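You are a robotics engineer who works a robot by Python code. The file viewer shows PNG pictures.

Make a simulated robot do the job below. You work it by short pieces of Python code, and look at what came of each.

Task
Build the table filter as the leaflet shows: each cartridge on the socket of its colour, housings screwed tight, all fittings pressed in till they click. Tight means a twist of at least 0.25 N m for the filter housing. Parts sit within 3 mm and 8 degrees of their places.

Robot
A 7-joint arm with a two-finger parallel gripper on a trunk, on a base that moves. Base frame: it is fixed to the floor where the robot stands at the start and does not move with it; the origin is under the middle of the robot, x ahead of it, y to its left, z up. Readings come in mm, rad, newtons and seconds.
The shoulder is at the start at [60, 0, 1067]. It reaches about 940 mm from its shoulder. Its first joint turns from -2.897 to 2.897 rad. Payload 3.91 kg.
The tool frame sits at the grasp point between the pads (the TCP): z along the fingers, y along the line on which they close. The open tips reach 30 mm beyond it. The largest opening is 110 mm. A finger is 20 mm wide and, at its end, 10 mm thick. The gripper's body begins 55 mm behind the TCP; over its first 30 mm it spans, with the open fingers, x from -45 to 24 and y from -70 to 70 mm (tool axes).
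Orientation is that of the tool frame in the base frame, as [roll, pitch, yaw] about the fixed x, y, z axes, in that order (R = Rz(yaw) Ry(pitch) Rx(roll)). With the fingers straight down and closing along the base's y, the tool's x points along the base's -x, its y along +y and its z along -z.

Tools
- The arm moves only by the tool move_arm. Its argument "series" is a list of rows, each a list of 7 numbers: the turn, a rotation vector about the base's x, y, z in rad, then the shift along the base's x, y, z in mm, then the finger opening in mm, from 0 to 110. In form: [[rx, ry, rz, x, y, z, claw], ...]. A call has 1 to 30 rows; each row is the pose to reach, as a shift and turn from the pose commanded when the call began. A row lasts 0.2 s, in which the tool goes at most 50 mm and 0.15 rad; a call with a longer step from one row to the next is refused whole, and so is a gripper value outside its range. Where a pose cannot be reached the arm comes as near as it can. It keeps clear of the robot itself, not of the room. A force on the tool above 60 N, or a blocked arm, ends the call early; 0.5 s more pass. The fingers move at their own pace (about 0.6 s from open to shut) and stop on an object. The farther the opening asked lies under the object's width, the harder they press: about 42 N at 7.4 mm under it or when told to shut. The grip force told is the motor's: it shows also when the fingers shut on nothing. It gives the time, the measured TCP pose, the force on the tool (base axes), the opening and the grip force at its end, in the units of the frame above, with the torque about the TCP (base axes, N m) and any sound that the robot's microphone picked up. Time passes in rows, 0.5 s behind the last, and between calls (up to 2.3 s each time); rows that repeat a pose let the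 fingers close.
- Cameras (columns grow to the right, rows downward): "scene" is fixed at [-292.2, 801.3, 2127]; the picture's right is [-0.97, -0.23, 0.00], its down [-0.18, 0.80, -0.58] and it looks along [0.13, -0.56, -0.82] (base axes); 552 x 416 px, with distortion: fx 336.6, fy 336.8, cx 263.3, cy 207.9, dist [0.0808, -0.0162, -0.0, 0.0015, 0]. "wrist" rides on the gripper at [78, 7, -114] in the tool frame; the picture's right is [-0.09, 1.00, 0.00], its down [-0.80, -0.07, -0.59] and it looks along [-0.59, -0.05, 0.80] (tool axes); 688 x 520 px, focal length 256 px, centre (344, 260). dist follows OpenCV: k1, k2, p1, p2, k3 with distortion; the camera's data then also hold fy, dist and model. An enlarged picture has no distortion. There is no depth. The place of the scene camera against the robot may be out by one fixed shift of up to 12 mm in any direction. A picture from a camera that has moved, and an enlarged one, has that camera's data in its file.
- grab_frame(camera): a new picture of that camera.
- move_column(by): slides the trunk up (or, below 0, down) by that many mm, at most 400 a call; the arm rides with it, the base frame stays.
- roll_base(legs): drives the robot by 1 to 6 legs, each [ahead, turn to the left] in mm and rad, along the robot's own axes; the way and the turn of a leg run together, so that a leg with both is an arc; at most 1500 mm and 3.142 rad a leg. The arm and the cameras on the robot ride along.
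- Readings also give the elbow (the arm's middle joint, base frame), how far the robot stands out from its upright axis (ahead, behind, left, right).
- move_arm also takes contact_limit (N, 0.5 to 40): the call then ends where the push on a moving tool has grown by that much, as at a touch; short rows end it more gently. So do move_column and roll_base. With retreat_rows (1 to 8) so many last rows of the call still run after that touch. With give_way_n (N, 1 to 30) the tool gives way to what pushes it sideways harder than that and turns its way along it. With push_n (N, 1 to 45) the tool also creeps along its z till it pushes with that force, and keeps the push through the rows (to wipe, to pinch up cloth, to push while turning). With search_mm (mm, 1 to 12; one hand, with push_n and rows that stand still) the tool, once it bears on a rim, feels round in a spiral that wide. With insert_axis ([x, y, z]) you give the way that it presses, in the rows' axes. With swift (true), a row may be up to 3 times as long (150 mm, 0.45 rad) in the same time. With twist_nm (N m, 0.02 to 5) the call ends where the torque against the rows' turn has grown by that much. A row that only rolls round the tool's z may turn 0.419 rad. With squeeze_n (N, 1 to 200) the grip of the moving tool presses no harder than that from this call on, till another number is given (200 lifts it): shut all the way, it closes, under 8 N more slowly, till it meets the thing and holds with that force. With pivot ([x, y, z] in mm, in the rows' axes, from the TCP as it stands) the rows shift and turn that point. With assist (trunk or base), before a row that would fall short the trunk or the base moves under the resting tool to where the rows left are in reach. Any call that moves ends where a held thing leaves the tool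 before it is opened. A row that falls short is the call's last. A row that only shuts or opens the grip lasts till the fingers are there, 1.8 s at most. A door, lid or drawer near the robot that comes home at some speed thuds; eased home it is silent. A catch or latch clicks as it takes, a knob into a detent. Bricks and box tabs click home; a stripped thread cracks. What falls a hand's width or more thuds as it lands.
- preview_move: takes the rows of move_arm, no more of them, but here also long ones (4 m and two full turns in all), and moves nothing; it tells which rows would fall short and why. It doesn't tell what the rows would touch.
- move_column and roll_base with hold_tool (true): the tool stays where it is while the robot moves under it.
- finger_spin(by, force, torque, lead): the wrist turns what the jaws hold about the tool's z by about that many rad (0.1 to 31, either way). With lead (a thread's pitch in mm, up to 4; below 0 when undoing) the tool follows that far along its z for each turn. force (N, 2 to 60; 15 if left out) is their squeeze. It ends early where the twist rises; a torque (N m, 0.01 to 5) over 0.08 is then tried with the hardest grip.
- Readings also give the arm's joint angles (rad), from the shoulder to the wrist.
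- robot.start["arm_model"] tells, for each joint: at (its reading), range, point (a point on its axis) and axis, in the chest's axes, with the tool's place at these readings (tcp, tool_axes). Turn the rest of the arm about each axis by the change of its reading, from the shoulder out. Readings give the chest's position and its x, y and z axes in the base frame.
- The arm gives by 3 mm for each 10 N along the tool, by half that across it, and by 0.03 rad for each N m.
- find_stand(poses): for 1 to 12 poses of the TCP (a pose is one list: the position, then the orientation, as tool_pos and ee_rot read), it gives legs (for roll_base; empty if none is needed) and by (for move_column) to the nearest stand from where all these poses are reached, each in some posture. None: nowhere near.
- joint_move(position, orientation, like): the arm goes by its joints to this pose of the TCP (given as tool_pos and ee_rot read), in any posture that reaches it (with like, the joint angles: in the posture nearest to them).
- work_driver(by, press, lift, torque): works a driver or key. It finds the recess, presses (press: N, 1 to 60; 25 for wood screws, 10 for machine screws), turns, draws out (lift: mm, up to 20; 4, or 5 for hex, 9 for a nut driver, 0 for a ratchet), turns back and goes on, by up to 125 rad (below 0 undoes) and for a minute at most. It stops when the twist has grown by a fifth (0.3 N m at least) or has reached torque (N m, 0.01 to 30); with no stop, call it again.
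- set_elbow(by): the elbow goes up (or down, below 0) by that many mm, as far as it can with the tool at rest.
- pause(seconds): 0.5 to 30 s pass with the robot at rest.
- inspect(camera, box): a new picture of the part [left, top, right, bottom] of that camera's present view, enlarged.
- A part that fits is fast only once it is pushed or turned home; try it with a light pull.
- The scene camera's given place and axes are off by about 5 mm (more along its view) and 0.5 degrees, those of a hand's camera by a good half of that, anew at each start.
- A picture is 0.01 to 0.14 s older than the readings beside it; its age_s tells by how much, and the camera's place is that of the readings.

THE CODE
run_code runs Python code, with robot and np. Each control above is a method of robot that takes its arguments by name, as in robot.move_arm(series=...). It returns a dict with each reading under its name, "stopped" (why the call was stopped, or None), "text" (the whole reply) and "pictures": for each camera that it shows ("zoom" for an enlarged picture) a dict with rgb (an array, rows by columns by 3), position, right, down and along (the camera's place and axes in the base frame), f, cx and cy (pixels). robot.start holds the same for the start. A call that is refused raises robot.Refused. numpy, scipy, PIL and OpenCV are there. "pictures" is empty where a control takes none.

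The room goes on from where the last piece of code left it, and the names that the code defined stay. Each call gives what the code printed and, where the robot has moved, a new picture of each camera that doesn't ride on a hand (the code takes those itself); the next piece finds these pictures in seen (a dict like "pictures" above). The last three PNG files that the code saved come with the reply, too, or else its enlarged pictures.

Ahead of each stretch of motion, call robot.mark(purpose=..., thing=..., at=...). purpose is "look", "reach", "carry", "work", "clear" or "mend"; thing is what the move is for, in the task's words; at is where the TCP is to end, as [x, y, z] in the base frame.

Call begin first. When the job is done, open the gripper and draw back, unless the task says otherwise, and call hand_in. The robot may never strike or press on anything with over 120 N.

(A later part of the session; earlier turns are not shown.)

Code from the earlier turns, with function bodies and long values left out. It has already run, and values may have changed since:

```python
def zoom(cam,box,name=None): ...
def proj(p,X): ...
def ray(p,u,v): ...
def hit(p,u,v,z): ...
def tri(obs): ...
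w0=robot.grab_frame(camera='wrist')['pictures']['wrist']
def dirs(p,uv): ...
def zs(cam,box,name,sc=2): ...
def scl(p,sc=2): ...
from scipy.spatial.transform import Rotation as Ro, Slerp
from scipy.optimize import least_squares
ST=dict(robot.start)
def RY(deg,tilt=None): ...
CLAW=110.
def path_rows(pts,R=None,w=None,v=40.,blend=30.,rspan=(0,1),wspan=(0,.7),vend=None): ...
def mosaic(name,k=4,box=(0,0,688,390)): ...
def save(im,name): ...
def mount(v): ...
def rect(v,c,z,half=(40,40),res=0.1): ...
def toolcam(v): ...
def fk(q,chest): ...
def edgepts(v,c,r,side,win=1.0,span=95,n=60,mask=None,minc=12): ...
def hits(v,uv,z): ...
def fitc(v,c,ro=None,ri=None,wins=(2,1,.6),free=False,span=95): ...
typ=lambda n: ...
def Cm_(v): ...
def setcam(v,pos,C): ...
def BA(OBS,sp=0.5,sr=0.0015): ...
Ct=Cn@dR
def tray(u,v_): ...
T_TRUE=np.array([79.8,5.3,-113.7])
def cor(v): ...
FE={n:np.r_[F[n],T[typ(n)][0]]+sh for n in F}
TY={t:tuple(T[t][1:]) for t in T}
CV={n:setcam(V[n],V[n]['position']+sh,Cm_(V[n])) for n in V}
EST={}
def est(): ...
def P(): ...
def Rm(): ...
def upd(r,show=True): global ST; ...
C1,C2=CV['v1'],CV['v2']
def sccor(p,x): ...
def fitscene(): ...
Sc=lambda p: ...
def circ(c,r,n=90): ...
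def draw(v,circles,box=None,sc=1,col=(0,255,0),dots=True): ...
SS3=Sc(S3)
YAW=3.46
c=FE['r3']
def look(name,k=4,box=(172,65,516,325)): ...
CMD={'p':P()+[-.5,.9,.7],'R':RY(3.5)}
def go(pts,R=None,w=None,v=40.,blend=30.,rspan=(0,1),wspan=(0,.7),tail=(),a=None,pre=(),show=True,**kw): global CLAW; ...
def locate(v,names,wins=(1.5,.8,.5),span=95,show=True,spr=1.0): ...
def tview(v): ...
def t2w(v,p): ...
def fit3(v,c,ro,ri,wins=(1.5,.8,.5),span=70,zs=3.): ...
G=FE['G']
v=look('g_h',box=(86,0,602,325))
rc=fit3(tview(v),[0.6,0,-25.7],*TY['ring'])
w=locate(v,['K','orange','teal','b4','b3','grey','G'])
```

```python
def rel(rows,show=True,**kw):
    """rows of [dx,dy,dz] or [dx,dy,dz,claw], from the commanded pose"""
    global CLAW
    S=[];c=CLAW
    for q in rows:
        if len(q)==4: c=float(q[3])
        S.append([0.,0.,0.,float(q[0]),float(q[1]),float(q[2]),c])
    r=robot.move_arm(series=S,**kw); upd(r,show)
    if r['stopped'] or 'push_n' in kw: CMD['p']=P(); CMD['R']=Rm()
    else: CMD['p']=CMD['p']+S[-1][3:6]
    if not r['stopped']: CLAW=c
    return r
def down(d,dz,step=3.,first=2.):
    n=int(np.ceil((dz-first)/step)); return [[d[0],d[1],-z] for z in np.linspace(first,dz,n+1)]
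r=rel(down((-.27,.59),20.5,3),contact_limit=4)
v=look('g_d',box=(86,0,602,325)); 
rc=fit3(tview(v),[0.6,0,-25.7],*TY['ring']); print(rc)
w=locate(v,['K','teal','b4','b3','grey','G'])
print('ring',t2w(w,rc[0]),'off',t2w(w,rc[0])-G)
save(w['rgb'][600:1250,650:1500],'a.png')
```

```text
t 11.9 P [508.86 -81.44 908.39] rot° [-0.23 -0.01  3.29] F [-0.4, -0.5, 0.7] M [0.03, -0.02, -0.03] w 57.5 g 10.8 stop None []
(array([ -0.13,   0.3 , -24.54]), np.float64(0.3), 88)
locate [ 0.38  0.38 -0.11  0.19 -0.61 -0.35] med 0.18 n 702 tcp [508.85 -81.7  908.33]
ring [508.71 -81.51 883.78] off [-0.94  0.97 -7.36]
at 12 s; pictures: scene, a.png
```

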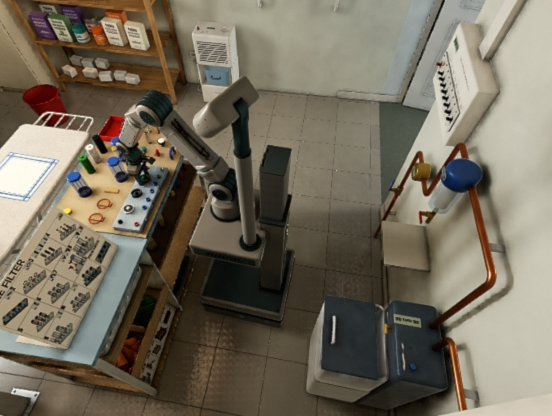

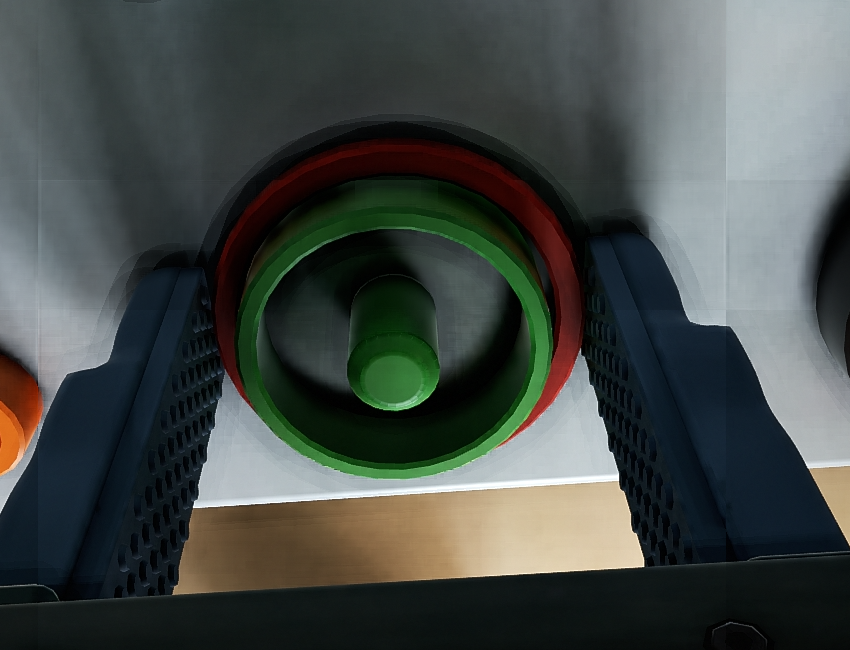

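```python
r=rel([[.3,-.6,-1],[.3,-.6,-2],[.3,-.6,-3],[.3,-.6,-4]],contact_limit=3)
v=look('g_d2',box=(172,65,516,325)); 
w=locate(v,['K','teal','b4','b3','G'])
save(w['rgb'][340:990,300:1150],'a.png')
```

```text
t 12.9 P [508.76 -81.62 907.87] rot° [0.02 0.09 3.28] F [-0.1, 0.4, 0.8] M [-0.03, 0.0, 0.05] w 57.5 g 10.0 stop stopped in row 2: the force on the tool changed by as much as was asked; the commanded pose now lies on the row's line, as far along as the tool got ["stopped in row 2: the force on the tool changed by as much as was asked; the commanded pose now lies on the row's line, as far along as the tool got"]
locate [-0.26  0.15  0.1   0.43 -1.13  0.11] med 0.08 n 532 tcp [508.81 -81.84 908.15]
at 13 s; pictures: scene, a.png
```

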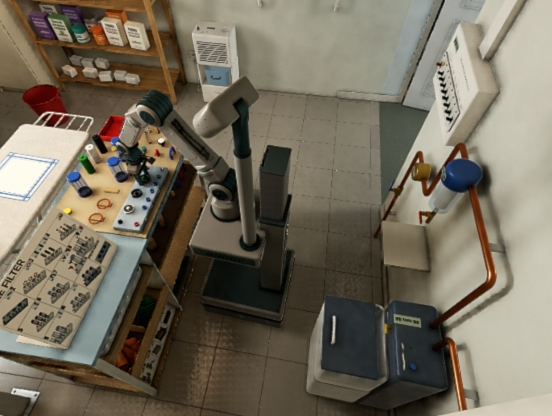

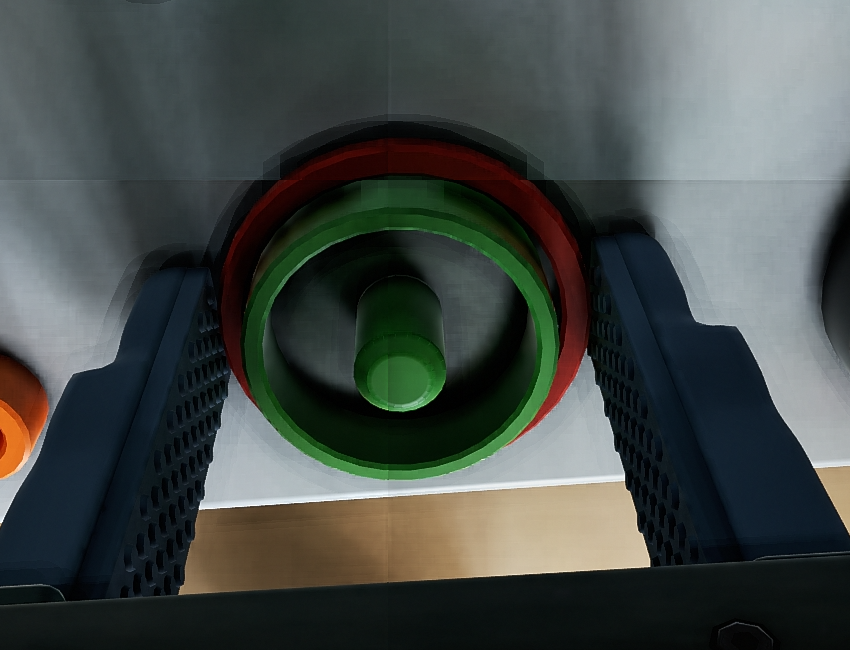

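```python
def path_rows(pts,R=None,w=None,v=40.,blend=30.,rspan=(0,1),wspan=(0,.7),vs=7.,ve=3.,acc=14.,dec=9.):
    p0=P(); Q=[p0]+[np.array(q,float) for q in pts]
    dense=[Q[0]]
    for i in range(1,len(Q)-1):
        a,b,c=Q[i-1],Q[i],Q[i+1]
        la,lc=np.linalg.norm(a-b),np.linalg.norm(c-b)
        s=b+(a-b)/max(la,1e-6)*min(blend,la/2); e=b+(c-b)/max(lc,1e-6)*min(blend,lc/2)
        for t in np.linspace(0,1,15): dense.append((1-t)**2*s+2*t*(1-t)*b+t*t*e)
    dense.append(Q[-1]); dense=np.array(dense)
    L=np.r_[0,np.cumsum(np.linalg.norm(np.diff(dense,axis=0),axis=1)+1e-9)]
    rv=np.zeros(3) if R is None else (R*Rm().inv()).as_rotvec()
    w1=CLAW if w is None else w
    for n in range(2,29):
        k=np.arange(n); j=n-1-k
        sp=np.minimum(v,np.minimum(vs+acc*k*np.minimum(1,.4+.2*k),ve+dec*j*np.minimum(1,.25+.15*j))); s=np.cumsum(sp)/sp.sum()
        fr=np.clip((s-rspan[0])/(rspan[1]-rspan[0]),0,1)
        if sp.sum()>=L[-1] and np.diff(np.r_[0,fr]).max()*np.linalg.norm(rv)<=0.14: break
    rows=[]
    for i in range(n):
        x=np.array([np.interp(s[i]*L[-1],L,dense[:,j]) for j in range(3)])-p0
        rows.append([*(rv*fr[i]),*x,w1 if s[i]>wspan[0] else CLAW])
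    return [[float(a) for a in r] for r in rows],w1
c=hit(CV['r3h'],1175,565,859.4); c2=fitc(CV['r3h'],c,*TY['ring'],wins=(3,1.5,.7),free=True)[:3]; print(c2, fitc(C2,c2[0],*TY['ring'],free=True)[:3])
FE['r2']=c2[0]; c=FE['r2']
robot.mark(purpose='clear',thing='O-ring',at=[G[0],G[1],940])
rel([[0,0,0,66]],show=False)
robot.mark(purpose='reach',thing='O-ring',at=[c[0],c[1],884])
p=P()
r=go([[p[0],p[1],950],[560,30,950],[c[0],c[1],935],[c[0],c[1],884.3]],R=RY(YAW),v=40,blend=30,tail=[0],squeeze_n=12)
v=look('r2g'); rc=fit3(tview(v),[0.6,0,-25.7],*TY['ring']); print(rc)
save(v['rgb'][340:990,300:1150],'a.png')
p=zoom('scene',[110,160,170,205],'b.png')
```

```text
(array([638.98,  78.26, 859.4 ]), np.float64(1.0049674273072766), np.float64(0.1645761330452551)) (array([638.09,  77.59, 859.4 ]), np.float64(1.0103562131817565), np.float64(0.2111052960186406))
t 17.6 P [640.11  77.54 885.33] rot° [ 0.03 -0.24  3.69] F [0.0, 0.1, -0.2] M [0.02, -0.02, 0.04] w 57.4 g 11.1 stop None []
(array([  1.56,  -0.41, -24.57]), np.float64(0.31), 115)
at 18 s; pictures: scene, a.png, b.png
```

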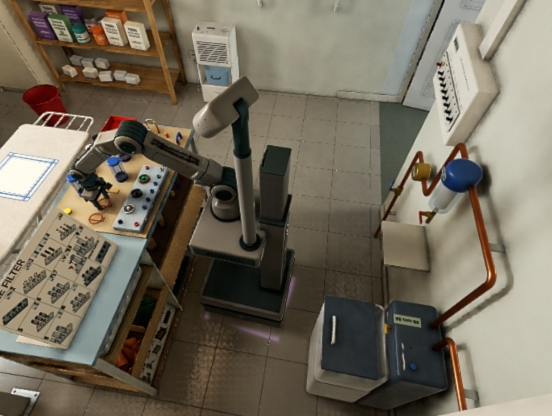

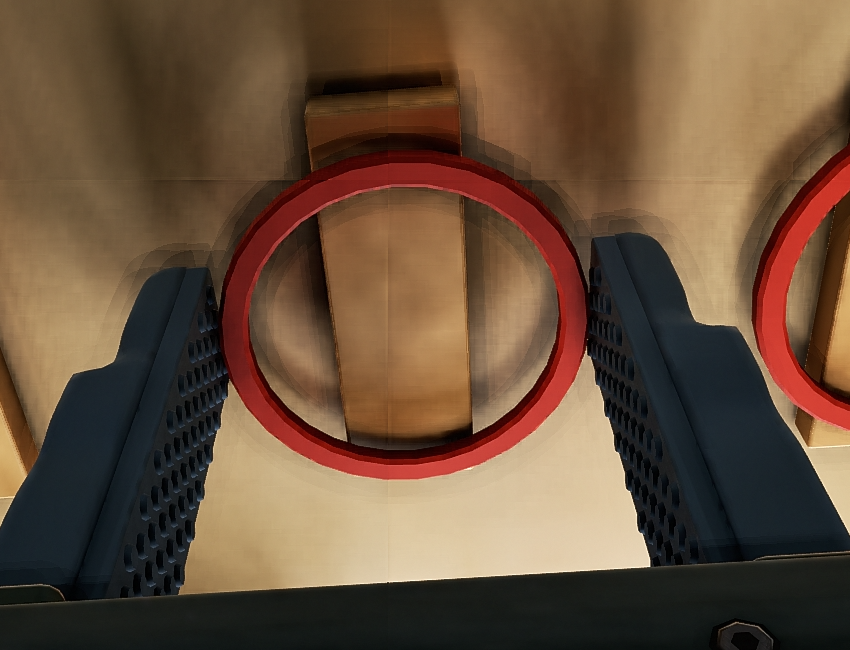

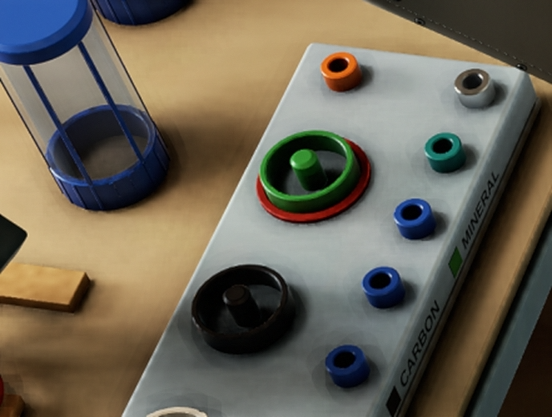

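```python
def fit5(v,c,ro,ri,wins=(1.5,.8,.5),span=88):
    x=np.r_[c,0,0].astype(float)
    def mk(x):
        Rr=Ro.from_rotvec([x[3]*1e-2,x[4]*1e-2,0]).as_matrix()
        return setcam(v,Rr.T@(v['position']-x[:3]),Rr.T@Cm_(v))
    for win in wins:
        w=mk(x);E=[(edgepts(w,[0,0,0],r_,sd_,win,span),r_) for r_,sd_ in((ro,'far'),(ri,'near')) if r_]; x0=x.copy()
        def f(x):
            w=mk(x); d=np.concatenate([np.linalg.norm(hits(w,e,0)[:,:2],axis=1)-r_ for e,r_ in E])/.12
            return np.r_[np.sign(d)*np.sqrt(np.log1p(d*d))/2.5,(x[2]-x0[2])/3,x[3:]/5]
        s_=least_squares(f,x); x=s_.x
    return x[:3],np.degrees(x[3:]*1e-2),np.median(abs(s_.fun)).round(2)
print(fit5(tview(CV['r2g']),[1,0,-25.5],*TY['ring']),fit5(tview(CV['r3g']),[1,0,-25.5],*TY['ring']),CV['r2g']['tcp'],EST['d'])
K=FE['K']
robot.mark(purpose='carry',thing='O-ring',at=[K[0],K[1],908])
p=P()
r=go([[p[0],p[1],948],[K[0]-1,K[1],948],[K[0]-1,K[1],926]],R=RY(YAW),v=40,blend=35)
v=look('k_h',box=(86,0,602,325)); 
rc=fit5(tview(v),[1,0,-25.5],*TY['ring']); print(rc)
w=locate(v,['K','W','G','b1','b2','b4','b3'])
print('ring',t2w(w,rc[0]),'off',t2w(w,rc[0])-K)
save(w['rgb'][600:1250,650:1500],'a.png')
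```

```text
(array([  1.97,   0.05, -24.98]), array([-1.98,  0.26]), np.float64(0.09)) (array([  0.4 ,  -0.02, -25.22]), array([ 1.22, -0.1 ]), np.float64(0.08)) [639.58  78.01 885.56] [-1.08  0.94  0.46]
t 20.3 P [502.62   5.98 926.12] rot° [-0.08  0.04  3.7 ] F [-0.5, 0.6, 0.5] M [-0.01, -0.03, 0.01] w 57.4 g 11.3 stop None []
(array([  2.05,   0.04, -25.11]), array([-1.97,  0.18]), np.float64(0.08))
locate [ 0.93 -0.22 -0.03  1.09 -0.13  0.52] med 0.08 n 776 tcp [503.14   5.78 926.22]
ring [505.16   5.93 901.1 ] off [ 0.94 -1.29  9.96]
at 20 s; pictures: scene, a.png
```

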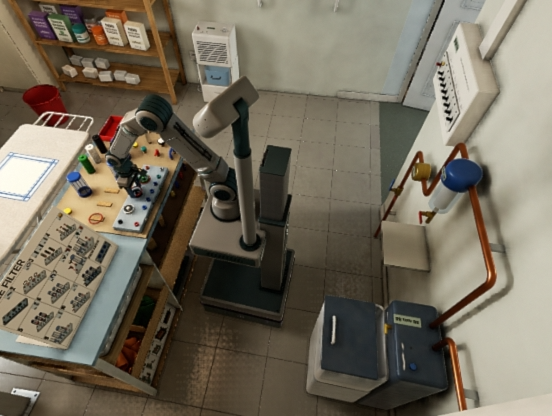

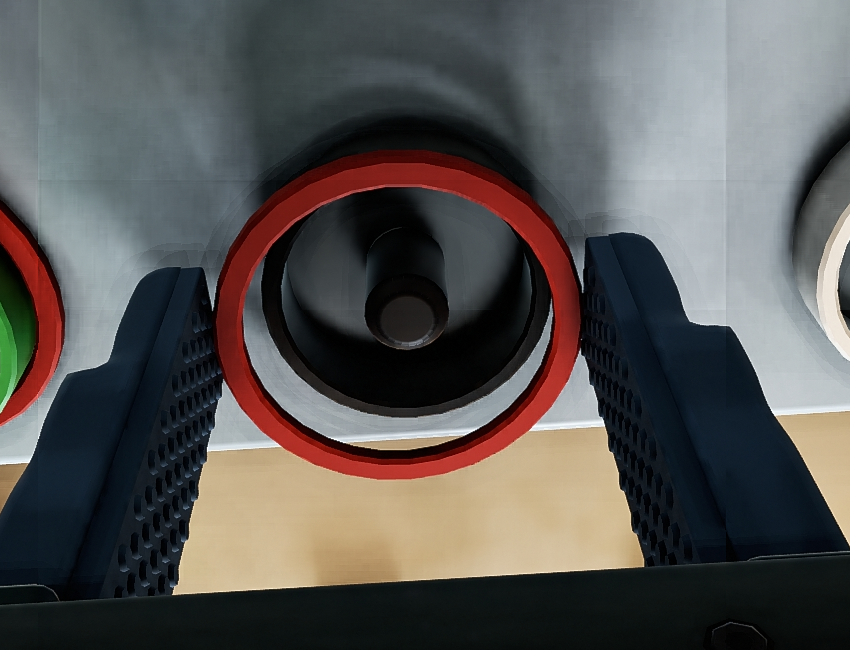

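```python
r=rel(down((-.9,1.1),20.5,3),contact_limit=4)
v=look('k_d',box=(172,65,516,325)); 
w=locate(v,['K','b2','b3','G','W'])
print('off',t2w(w,rc[0])-K)
save(w['rgb'][340:990,300:1150],'a.png')
```

```text
t 22.5 P [501.43   7.96 907.78] rot° [0.02 0.05 3.61] F [0.2, -1.6, 1.1] M [0.03, 0.02, 0.04] w 57.4 g 11.2 stop stopped in row 8: the force on the tool changed by as much as was asked; the commanded pose now lies on the row's line, as far along as the tool got ["stopped in row 8: the force on the tool changed by as much as was asked; the commanded pose now lies on the row's line, as far along as the tool got"]
locate [ 1.1   0.3   0.28 -0.66  0.13  1.56] med 0.09 n 505 tcp [502.23   8.18 908.14]
off [ 0.05  1.14 -8.11]
at 22 s; pictures: scene, a.png
```

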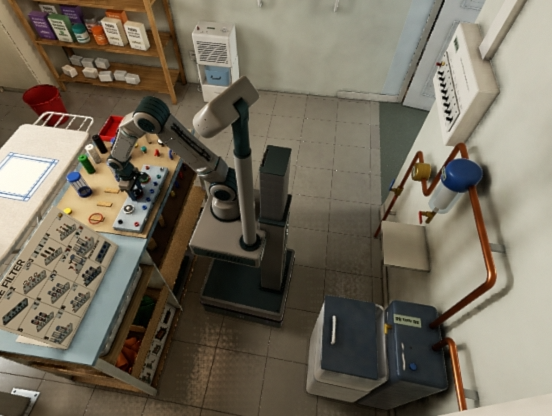

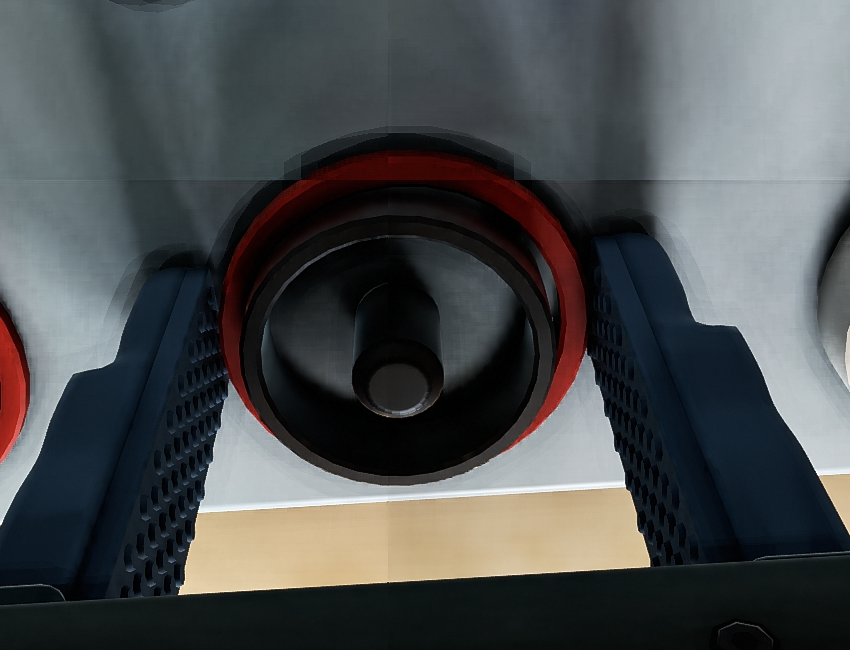

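```python
c=hit(CV['r2g'],1240,620,859.4); print(c,FE['r1'])
c=FE['r1']
robot.mark(purpose='clear',thing='O-ring',at=[K[0],K[1],940])
rel([[0,0,0,66]],show=False)
robot.mark(purpose='reach',thing='O-ring',at=[c[0],c[1],884])
p=P()
r=go([[p[0],p[1],950],[c[0],c[1],945],[c[0],c[1],883.8]],R=RY(YAW),v=40,blend=30,tail=[0],squeeze_n=12)
v=look('r1g'); rc=fit5(tview(v),[0.6,0,-25.2],*TY['ring'],wins=(2.5,1.2,.5)); print(rc)
save(v['rgb'][340:990,300:1150],'a.png')
Wc=FE['W']
if 55<ST['width']<59 and rc[2]<0.2:
    robot.mark(purpose='carry',thing='O-ring',at=[Wc[0],Wc[1],908])
    p=P(); t=Wc[:2]-RY(YAW).apply(rc[0]*[-1,1,-1])[:2]
    r=go([[p[0],p[1],948],[*t,948],[*t,926]],R=RY(YAW),v=40,blend=35); print('cmd',CMD['p'],t)
    v=look('w_h',box=(86,0,602,325)); 
    rc=fit5(tview(v),rc[0],*TY['ring']); print(rc)
    w=locate(v,['K','W','black','b1','b2','red'])
    print('ring',t2w(w,rc[0]),'off',t2w(w,rc[0])-Wc)
    save(w['rgb'][600:1250,650:1500],'b.png')
```

```text
[634.13 159.43 859.4 ] [635.5  160.38 859.44]
t 26.9 P [635.79 160.8  883.93] rot° [-0.07  0.11  3.2 ] F [-0.2, 0.1, 0.3] M [0.0, 0.0, 0.0] w 57.4 g 10.8 stop None []
(array([ -0.76,   0.02, -25.07]), array([-0.7,  0.1]), np.float64(0.12))
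t 29.6 P [500.28  96.96 927.58] rot° [-0.08  0.04  3.22] F [0.8, 0.0, 0.0] M [0.0, 0.03, -0.03] w 57.4 g 10.4 stop None []
cmd [499.57  96.99 925.98] [499.62  97.05]
(array([ -0.65,   0.02, -25.28]), array([-0.72, -0.08]), np.float64(0.17))
locate [ 0.55  0.16 -0.67  1.33 -0.17 -0.18] med 0.16 n 649 tcp [500.59  96.92 927.36]
ring [499.91  96.89 902.08] off [ 1.05 -0.13 10.94]
at 30 s; pictures: scene, a.png, b.png
```

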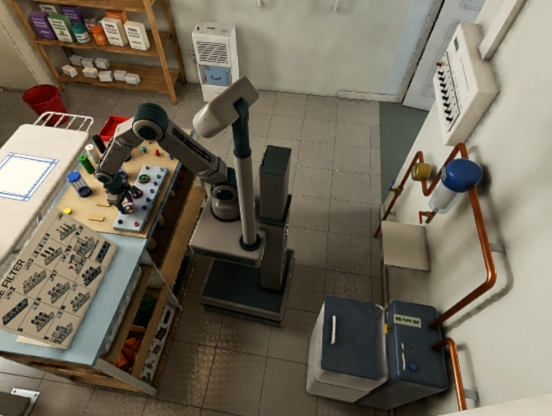

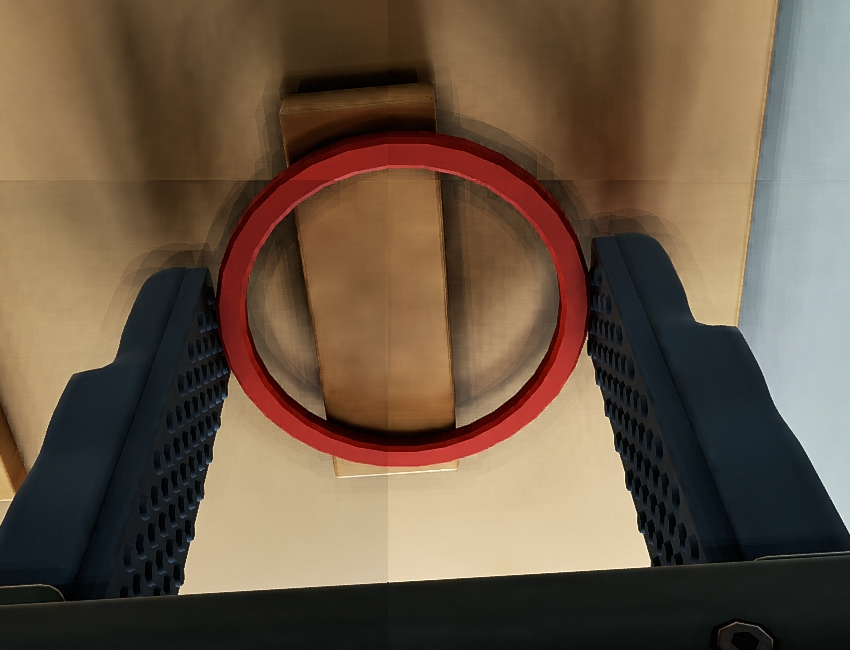

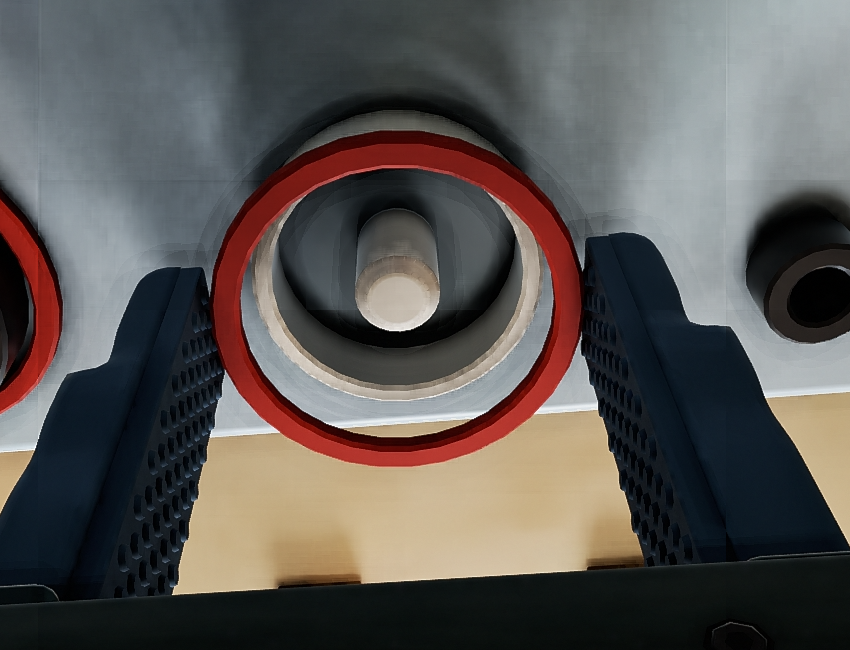

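```python
r=rel(down((-.7,.1),21.5,3),contact_limit=4)
v=look('w_d',box=(172,65,516,325)); 
w=locate(v,['K','b2','b1','black','W'])
print('off',t2w(w,rc[0])-Wc)
save(w['rgb'][340:990,300:1150],'a.png')
SC=Sc(scl(zoom('scene',[70,128,130,178])))
for n,t_ in [('g',(299,352)),('w',(374,238)),('k',(444,127))]: print(n,[hit(SS3,*t_,z) for z in (940,945,950)])
save(draw(SS3,[((808.2,-99.2,847.5),18),((808.2,-99.2,942),18),((810.5,-169.3,847.5),18),((810.5,-169.3,942),18),((815.4,-239.5,847.5),18),((815.4,-239.5,942),18),((637.3,-87.7,847.5),28.5),((637.3,-87.7,969),28.5)],box=(200,50,850,680),sc=2,col=(255,0,255)),'b.png')
```

```text
t 32.0 P [498.44  97.31 908.26] rot° [-0.06  0.1   3.21] F [-0.3, -0.4, 0.8] M [0.04, -0.03, -0.05] w 57.4 g 10.3 stop stopped in row 8: the force on the tool changed by as much as was asked; the commanded pose now lies on the row's line, as far along as the tool got ["stopped in row 8: the force on the tool changed by as much as was asked; the commanded pose now lies on the row's line, as far along as the tool got"]
locate [ 0.54  0.62 -0.27  1.6  -0.01 -0.21] med 0.17 n 532 tcp [498.74  97.42 908.19]
off [-0.85  0.38 -8.22]
g [array([ 814.61, -106.45,  940.  ]), array([ 809.93, -102.57,  945.  ]), array([805.25, -98.7 , 950.  ])]
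w [array([ 818.37, -176.22,  940.  ]), array([ 813.67, -172.05,  945.  ]), array([ 808.97, -167.88,  950.  ])]
k [array([ 823.56, -247.19,  940.  ]), array([ 818.83, -242.72,  945.  ]), array([ 814.11, -238.26,  950.  ])]
at 32 s; pictures: scene, a.png, b.png
```

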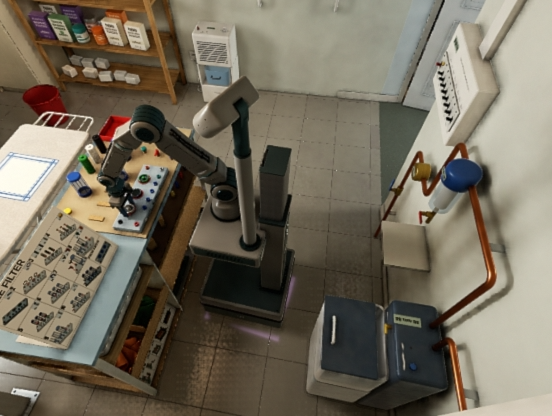

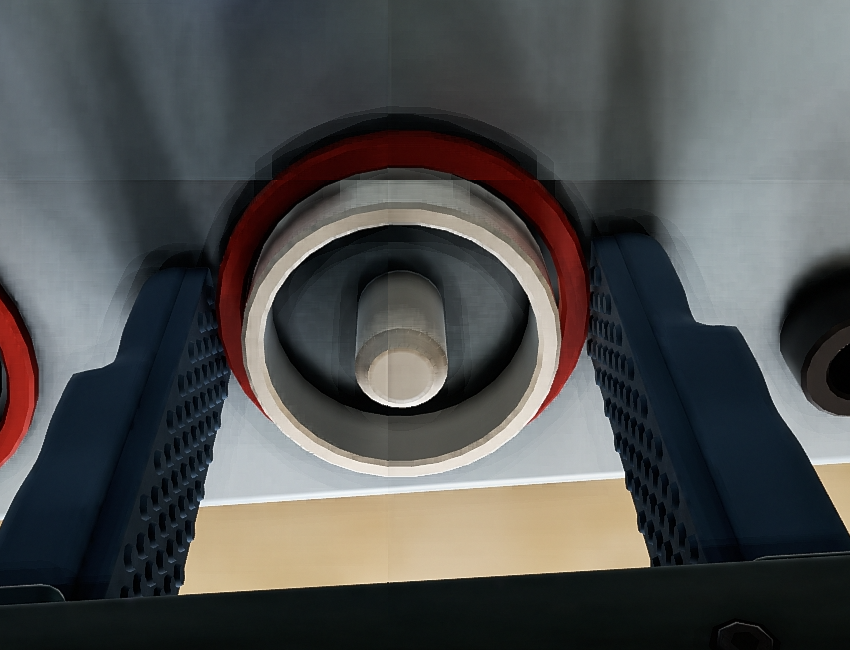

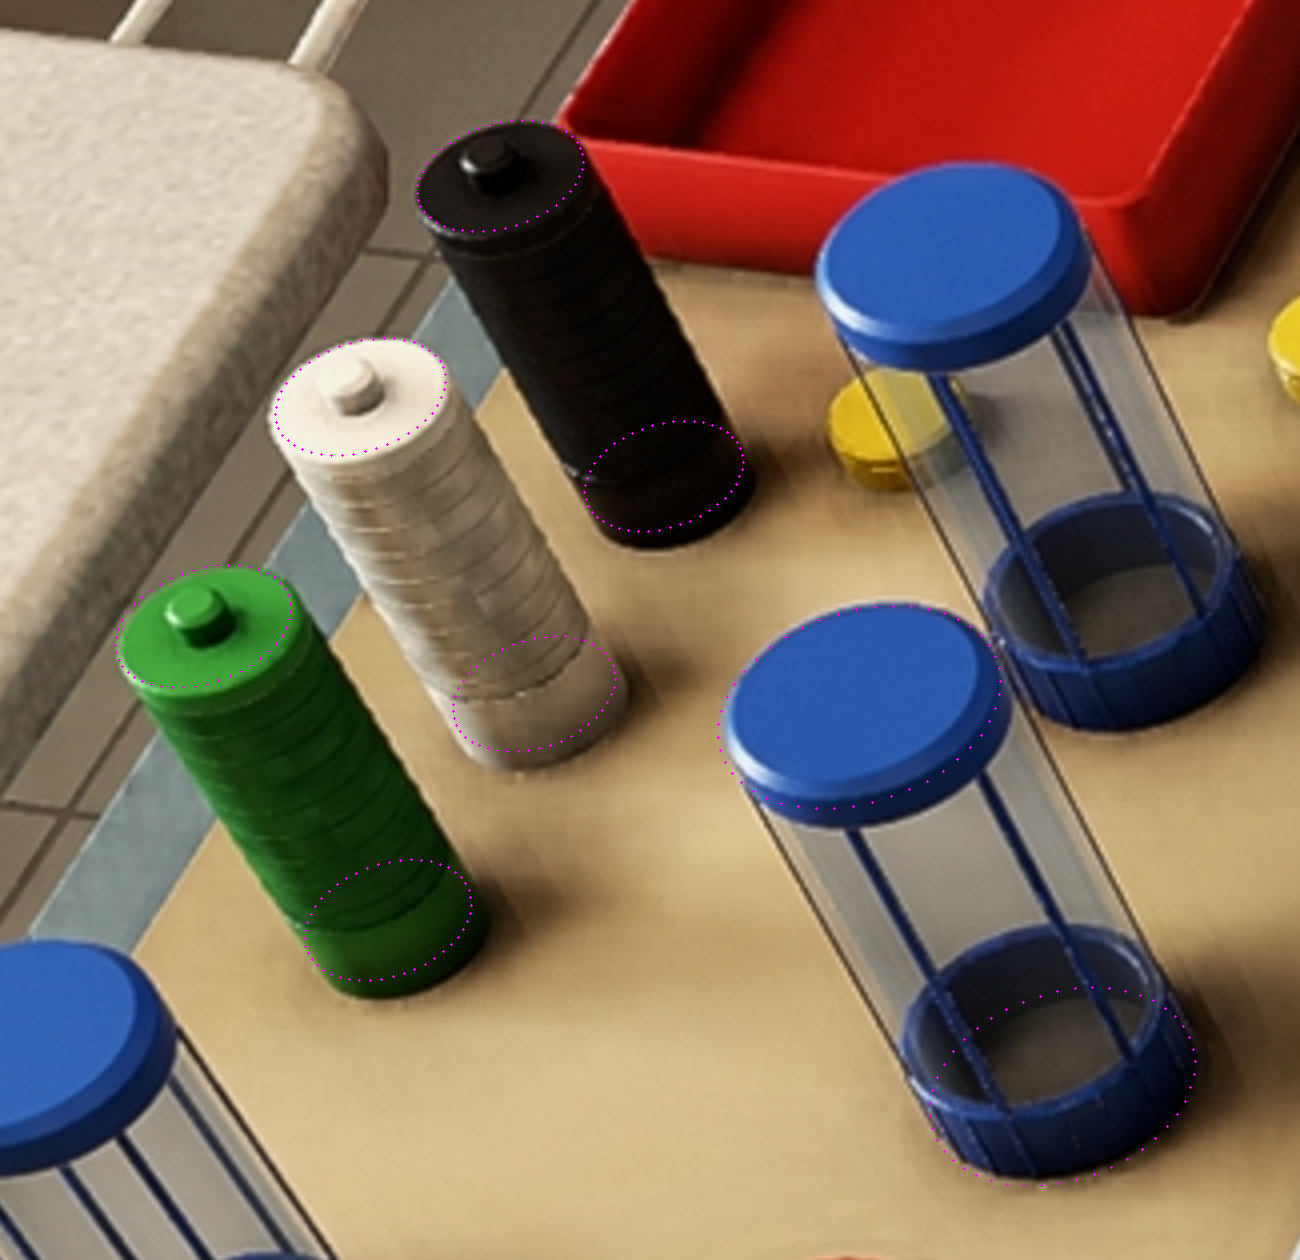

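```python
for u,v_ in [(200,408),(1200,284),(2450,141)]: print('table edge',hit(C1,u,v_,842.5))
for u,v_ in [(1270,68),(1500,60),(1730,47)]: print('base front',[hit(C1,u,v_,z) for z in (0,100,200)])
W0=cor(w0)
print(hit(W0,298,152,0),hit(W0,470,128,0),hit(W0,580,108,0), hit(W0,358,104,200),hit(W0,443,83,800))
o=list(RY(YAW).as_euler('xyz'))
poses=[[813,-235,945]+o,[813,-235,1090]+o,[806,-95,945]+o,[770,152,880]+o,[760,33,965]+o,[760,33,1130]+o,[765,-262,880]+o,[431,163,930]+o,[440,0,950]+o,[450,-410,910]+o]
print(robot.find_stand(poses=poses)['text'])
p=P()
for q in poses[:7]:
    print(q[:3],robot.preview_move(series=[[0,0,0,0,0,100,66],[0,0,0,*(np.array(q[:3])-p),66]])['text'])
```

```text
table edge [ 417.79 -458.    842.5 ]
table edge [ 398.22 -150.33  842.5 ]
table edge [379.53 183.08 842.5 ]
base front [array([ 244.17, -194.95,    0.  ]), array([ 257.24, -186.79,  100.  ]), array([ 270.31, -178.63,  200.  ])]
base front [array([246.29,   2.13,   0.  ]), array([259.18,  -6.09, 100.  ]), array([272.07, -14.32, 200.  ])]
base front [array([245.28, 196.71,   0.  ]), array([258.26, 172.31, 100.  ]), array([271.23, 147.91, 200.  ])]
[ 425.16 -496.67    0.  ] [392.14 267.5    0.  ] [355.17 707.46   0.  ] [ 242.15 -218.86  200.  ] [ 172.25 -118.34  800.  ]
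legs: None
by: None
[813, -235, 945] would fall short: row 2 (row 2: the arm is stretched; short by 70.0 mm and 0.0 rad; no clear posture reaches the last pose from here; it does with the base 200.0 mm ahead and 0.0 to the left; with assist the robot looks for a place from which the rows are in reach)
[813, -235, 1090] would fall short: row 2 (row 2: the arm is stretched; short by 102.0 mm and 0.0 rad; no clear posture reaches the last pose from here; it does with the base 200.0 mm ahead and 0.0 to the left; with assist the robot looks for a place from which the rows are in reach)
[806, -95, 945] would fall short: row 2 (row 2: the arm is stretched; short by 26.0 mm and 0.0 rad; no clear posture reaches the last pose from here; it does with the base 100.0 mm ahead and 0.0 to the left; it does with the tool turned by [0.035, -0.524, 0.0] rad about the base axes; with assist the robot looks for a place from which the rows are in reach)
[770, 152, 880] every row is in reach
[760, 33, 965] every row is in reach
[760, 33, 1130] would fall short: row 2 (row 2: the arm is stretched; short by 18.0 mm and 0.0 rad; the last pose is in reach with the trunk moved by 50.0 mm; with assist the robot looks for a place from which the rows are in reach)
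[765, -262, 880] would fall short: row 2 (row 2: the arm is stretched; short by 23.0 mm and 0.0 rad; no clear posture reaches the last pose from here; it does with the base 100.0 mm ahead and 0.0 to the left; it does with the tool turned by [0.035, -0.524, 0.0] rad about the base axes; with assist the robot looks for a place from which the rows are in reach)
at 32 s; pictures: scene
```

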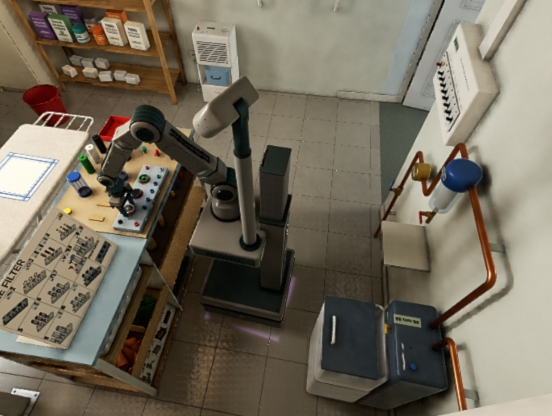

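```python
robot.mark(purpose='clear',thing='O-ring',at=[510,20,1045])
p=P()
r=go([[p[0],p[1],975],[510,20,1045]],R=RY(YAW),pre=[66],v=40,blend=40)
robot.mark(purpose='reach',thing='green cartridge',at=[600,20,1045])
r=upd(robot.roll_base(legs=[[90,0]])); print(r['text'])
CMD['p']=P(); CMD['R']=Rm()
v=look('v3',box=(0,0,688,325))
save(draw(v,[(FE[n],r_) for n in ['K','orange','G','W','black'] for r_ in TY[typ(n)]],box=(200,0,2500,1300),sc=.8),'a.png')
```

```text
t 34.5 P [ 511.11   19.18 1044.39] rot° [-0.03 -0.09  3.66] F [0.3, 0.4, 0.6] M [0.02, -0.02, 0.01] w 66.6 g 0.1 stop None []
t 35.8 P [ 600.56   20.96 1045.5 ] rot° [-0.04 -0.1   3.87] F [1.3, 0.3, -0.5] M [-0.01, 0.02, 0.02] w 66.6 g 0.0 stop None []
time_s: 35.8
tool_pos: [601.6, 21.9, 1045.3]
ee_rot: [-3.141, 0.002, -3.075]
wrist_force: [1.3, 0.3, -0.5]
moment: [-0.01, 0.02, 0.02]
width: 66.6
grasp_force: 0.0
joint angles: [-0.126, 0.286, -0.096, 1.899, 0.033, 0.955, -0.051]
elbow: [295.0, 15.3, 1418.5]
trunk travel left (down, up): [-512.0, 98.0]
robot x, y, heading: [84.9, 3.0, 0.005]
stands out: [557.0, 250.0, 258.0, 258.0]
chest position: [89.7, 0.8, 1067.2]
chest axes: [[1.0, 0.0037, -0.0005], [-0.0037, 1.0, -0.0001], [0.0005, 0.0001, 1.0]]
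at 36 s; pictures: scene, a.png
```

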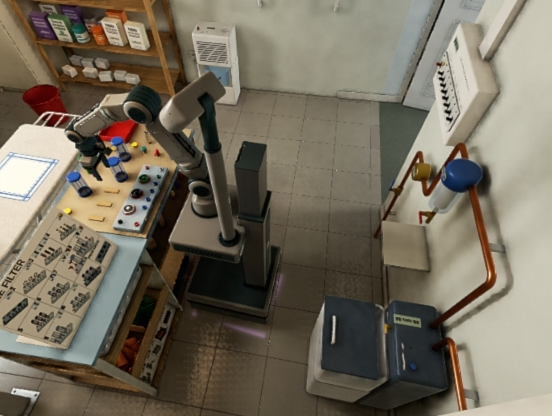

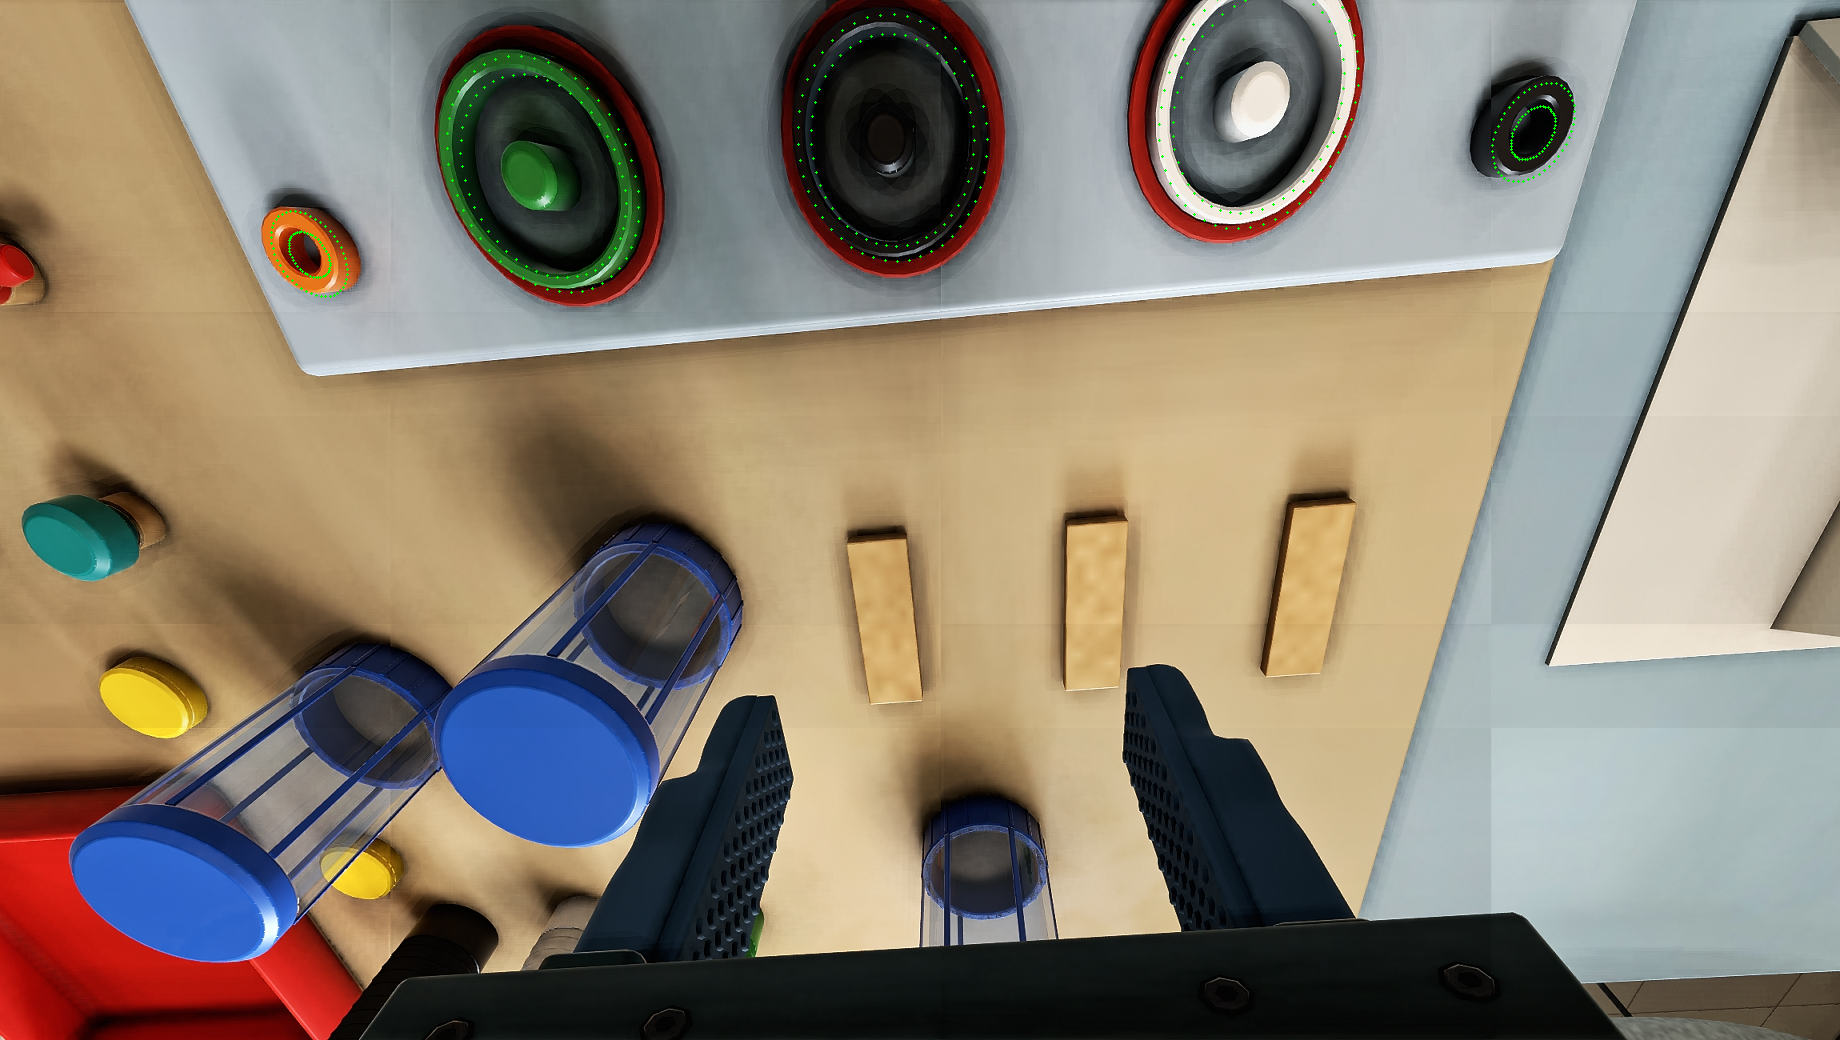

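View /workdir/runs/start0/a.png

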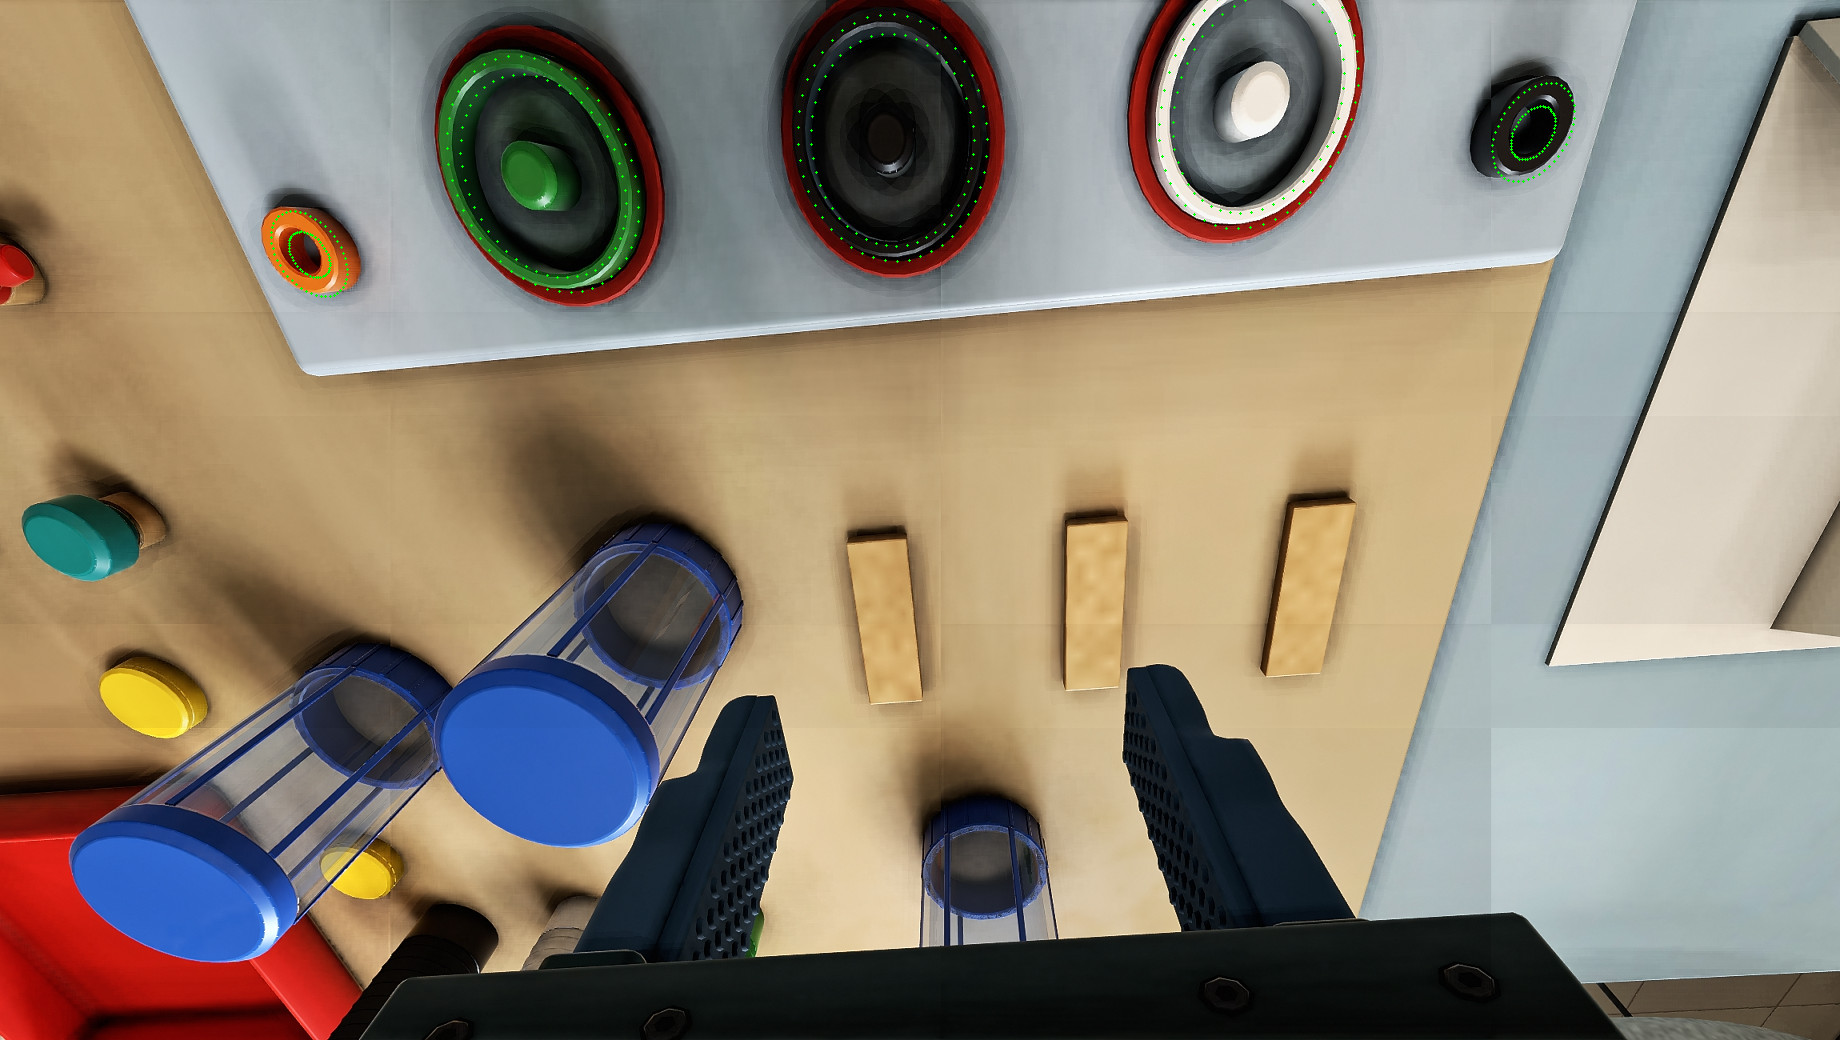

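```python
def est():
    c=cor(robot.grab_frame(camera='wrist')['pictures']['wrist'])
    p,R=fk(ST['joint angles'],np.zeros(3)); A=Ro.from_matrix(np.array(ST['chest axes']).T)
    p=A.apply(p)+np.array(ST['chest position'])-[0.5,0,0]; R=A*R
    EST['p']=(c['tcp']+p)/2; EST['R']=Ro.concatenate([R,Ro.from_matrix(c['Rt'])]).mean(); EST['d']=c['tcp']-p
upd(ST); print(EST['d']); CMD['p']=P()+[-.5,.4,.3]; CMD['R']=Rm()
C3=locate(v,['K','orange','G','W','black'],wins=(2,1,.5)); CV['v3']=C3
robot.mark(purpose='reach',thing='green cartridge',at=[806,-95,943])
r=go([[800,-92,1030],[805,-95,990]],R=RY(YAW),w=50,v=40,blend=40); print(EST['d'])
v=look('cg_h',box=(0,65,688,325))
save(draw(v,[((806,-95,943.5),19),((809,-165,943.5),19),((813,-235,943.5),19)],box=(200,0,2500,1040),sc=.8,col=(255,0,255)),'a.png')
```

```text
t 35.8 P [ 600.52   21.91 1045.37] rot° [-0.04 -0.09  3.98] F [1.3, 0.3, -0.5] M [-0.01, 0.02, 0.02] w 66.6 g 0.0 stop None []
[ 0.28 -2.05 -0.46]
locate [ 1.    0.78 -1.12  1.64 -0.4  -0.82] med 0.1 n 515 tcp [ 601.7    21.79 1044.05]
t 38.8 P [804.63 -95.24 990.53] rot° [0.24 0.16 3.59] F [-0.1, -0.1, 0.3] M [0.0, 0.02, 0.02] w 51.2 g 0.1 stop None []
[ 1.25 -1.59 -1.26]
at 39 s; pictures: scene, a.png
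```

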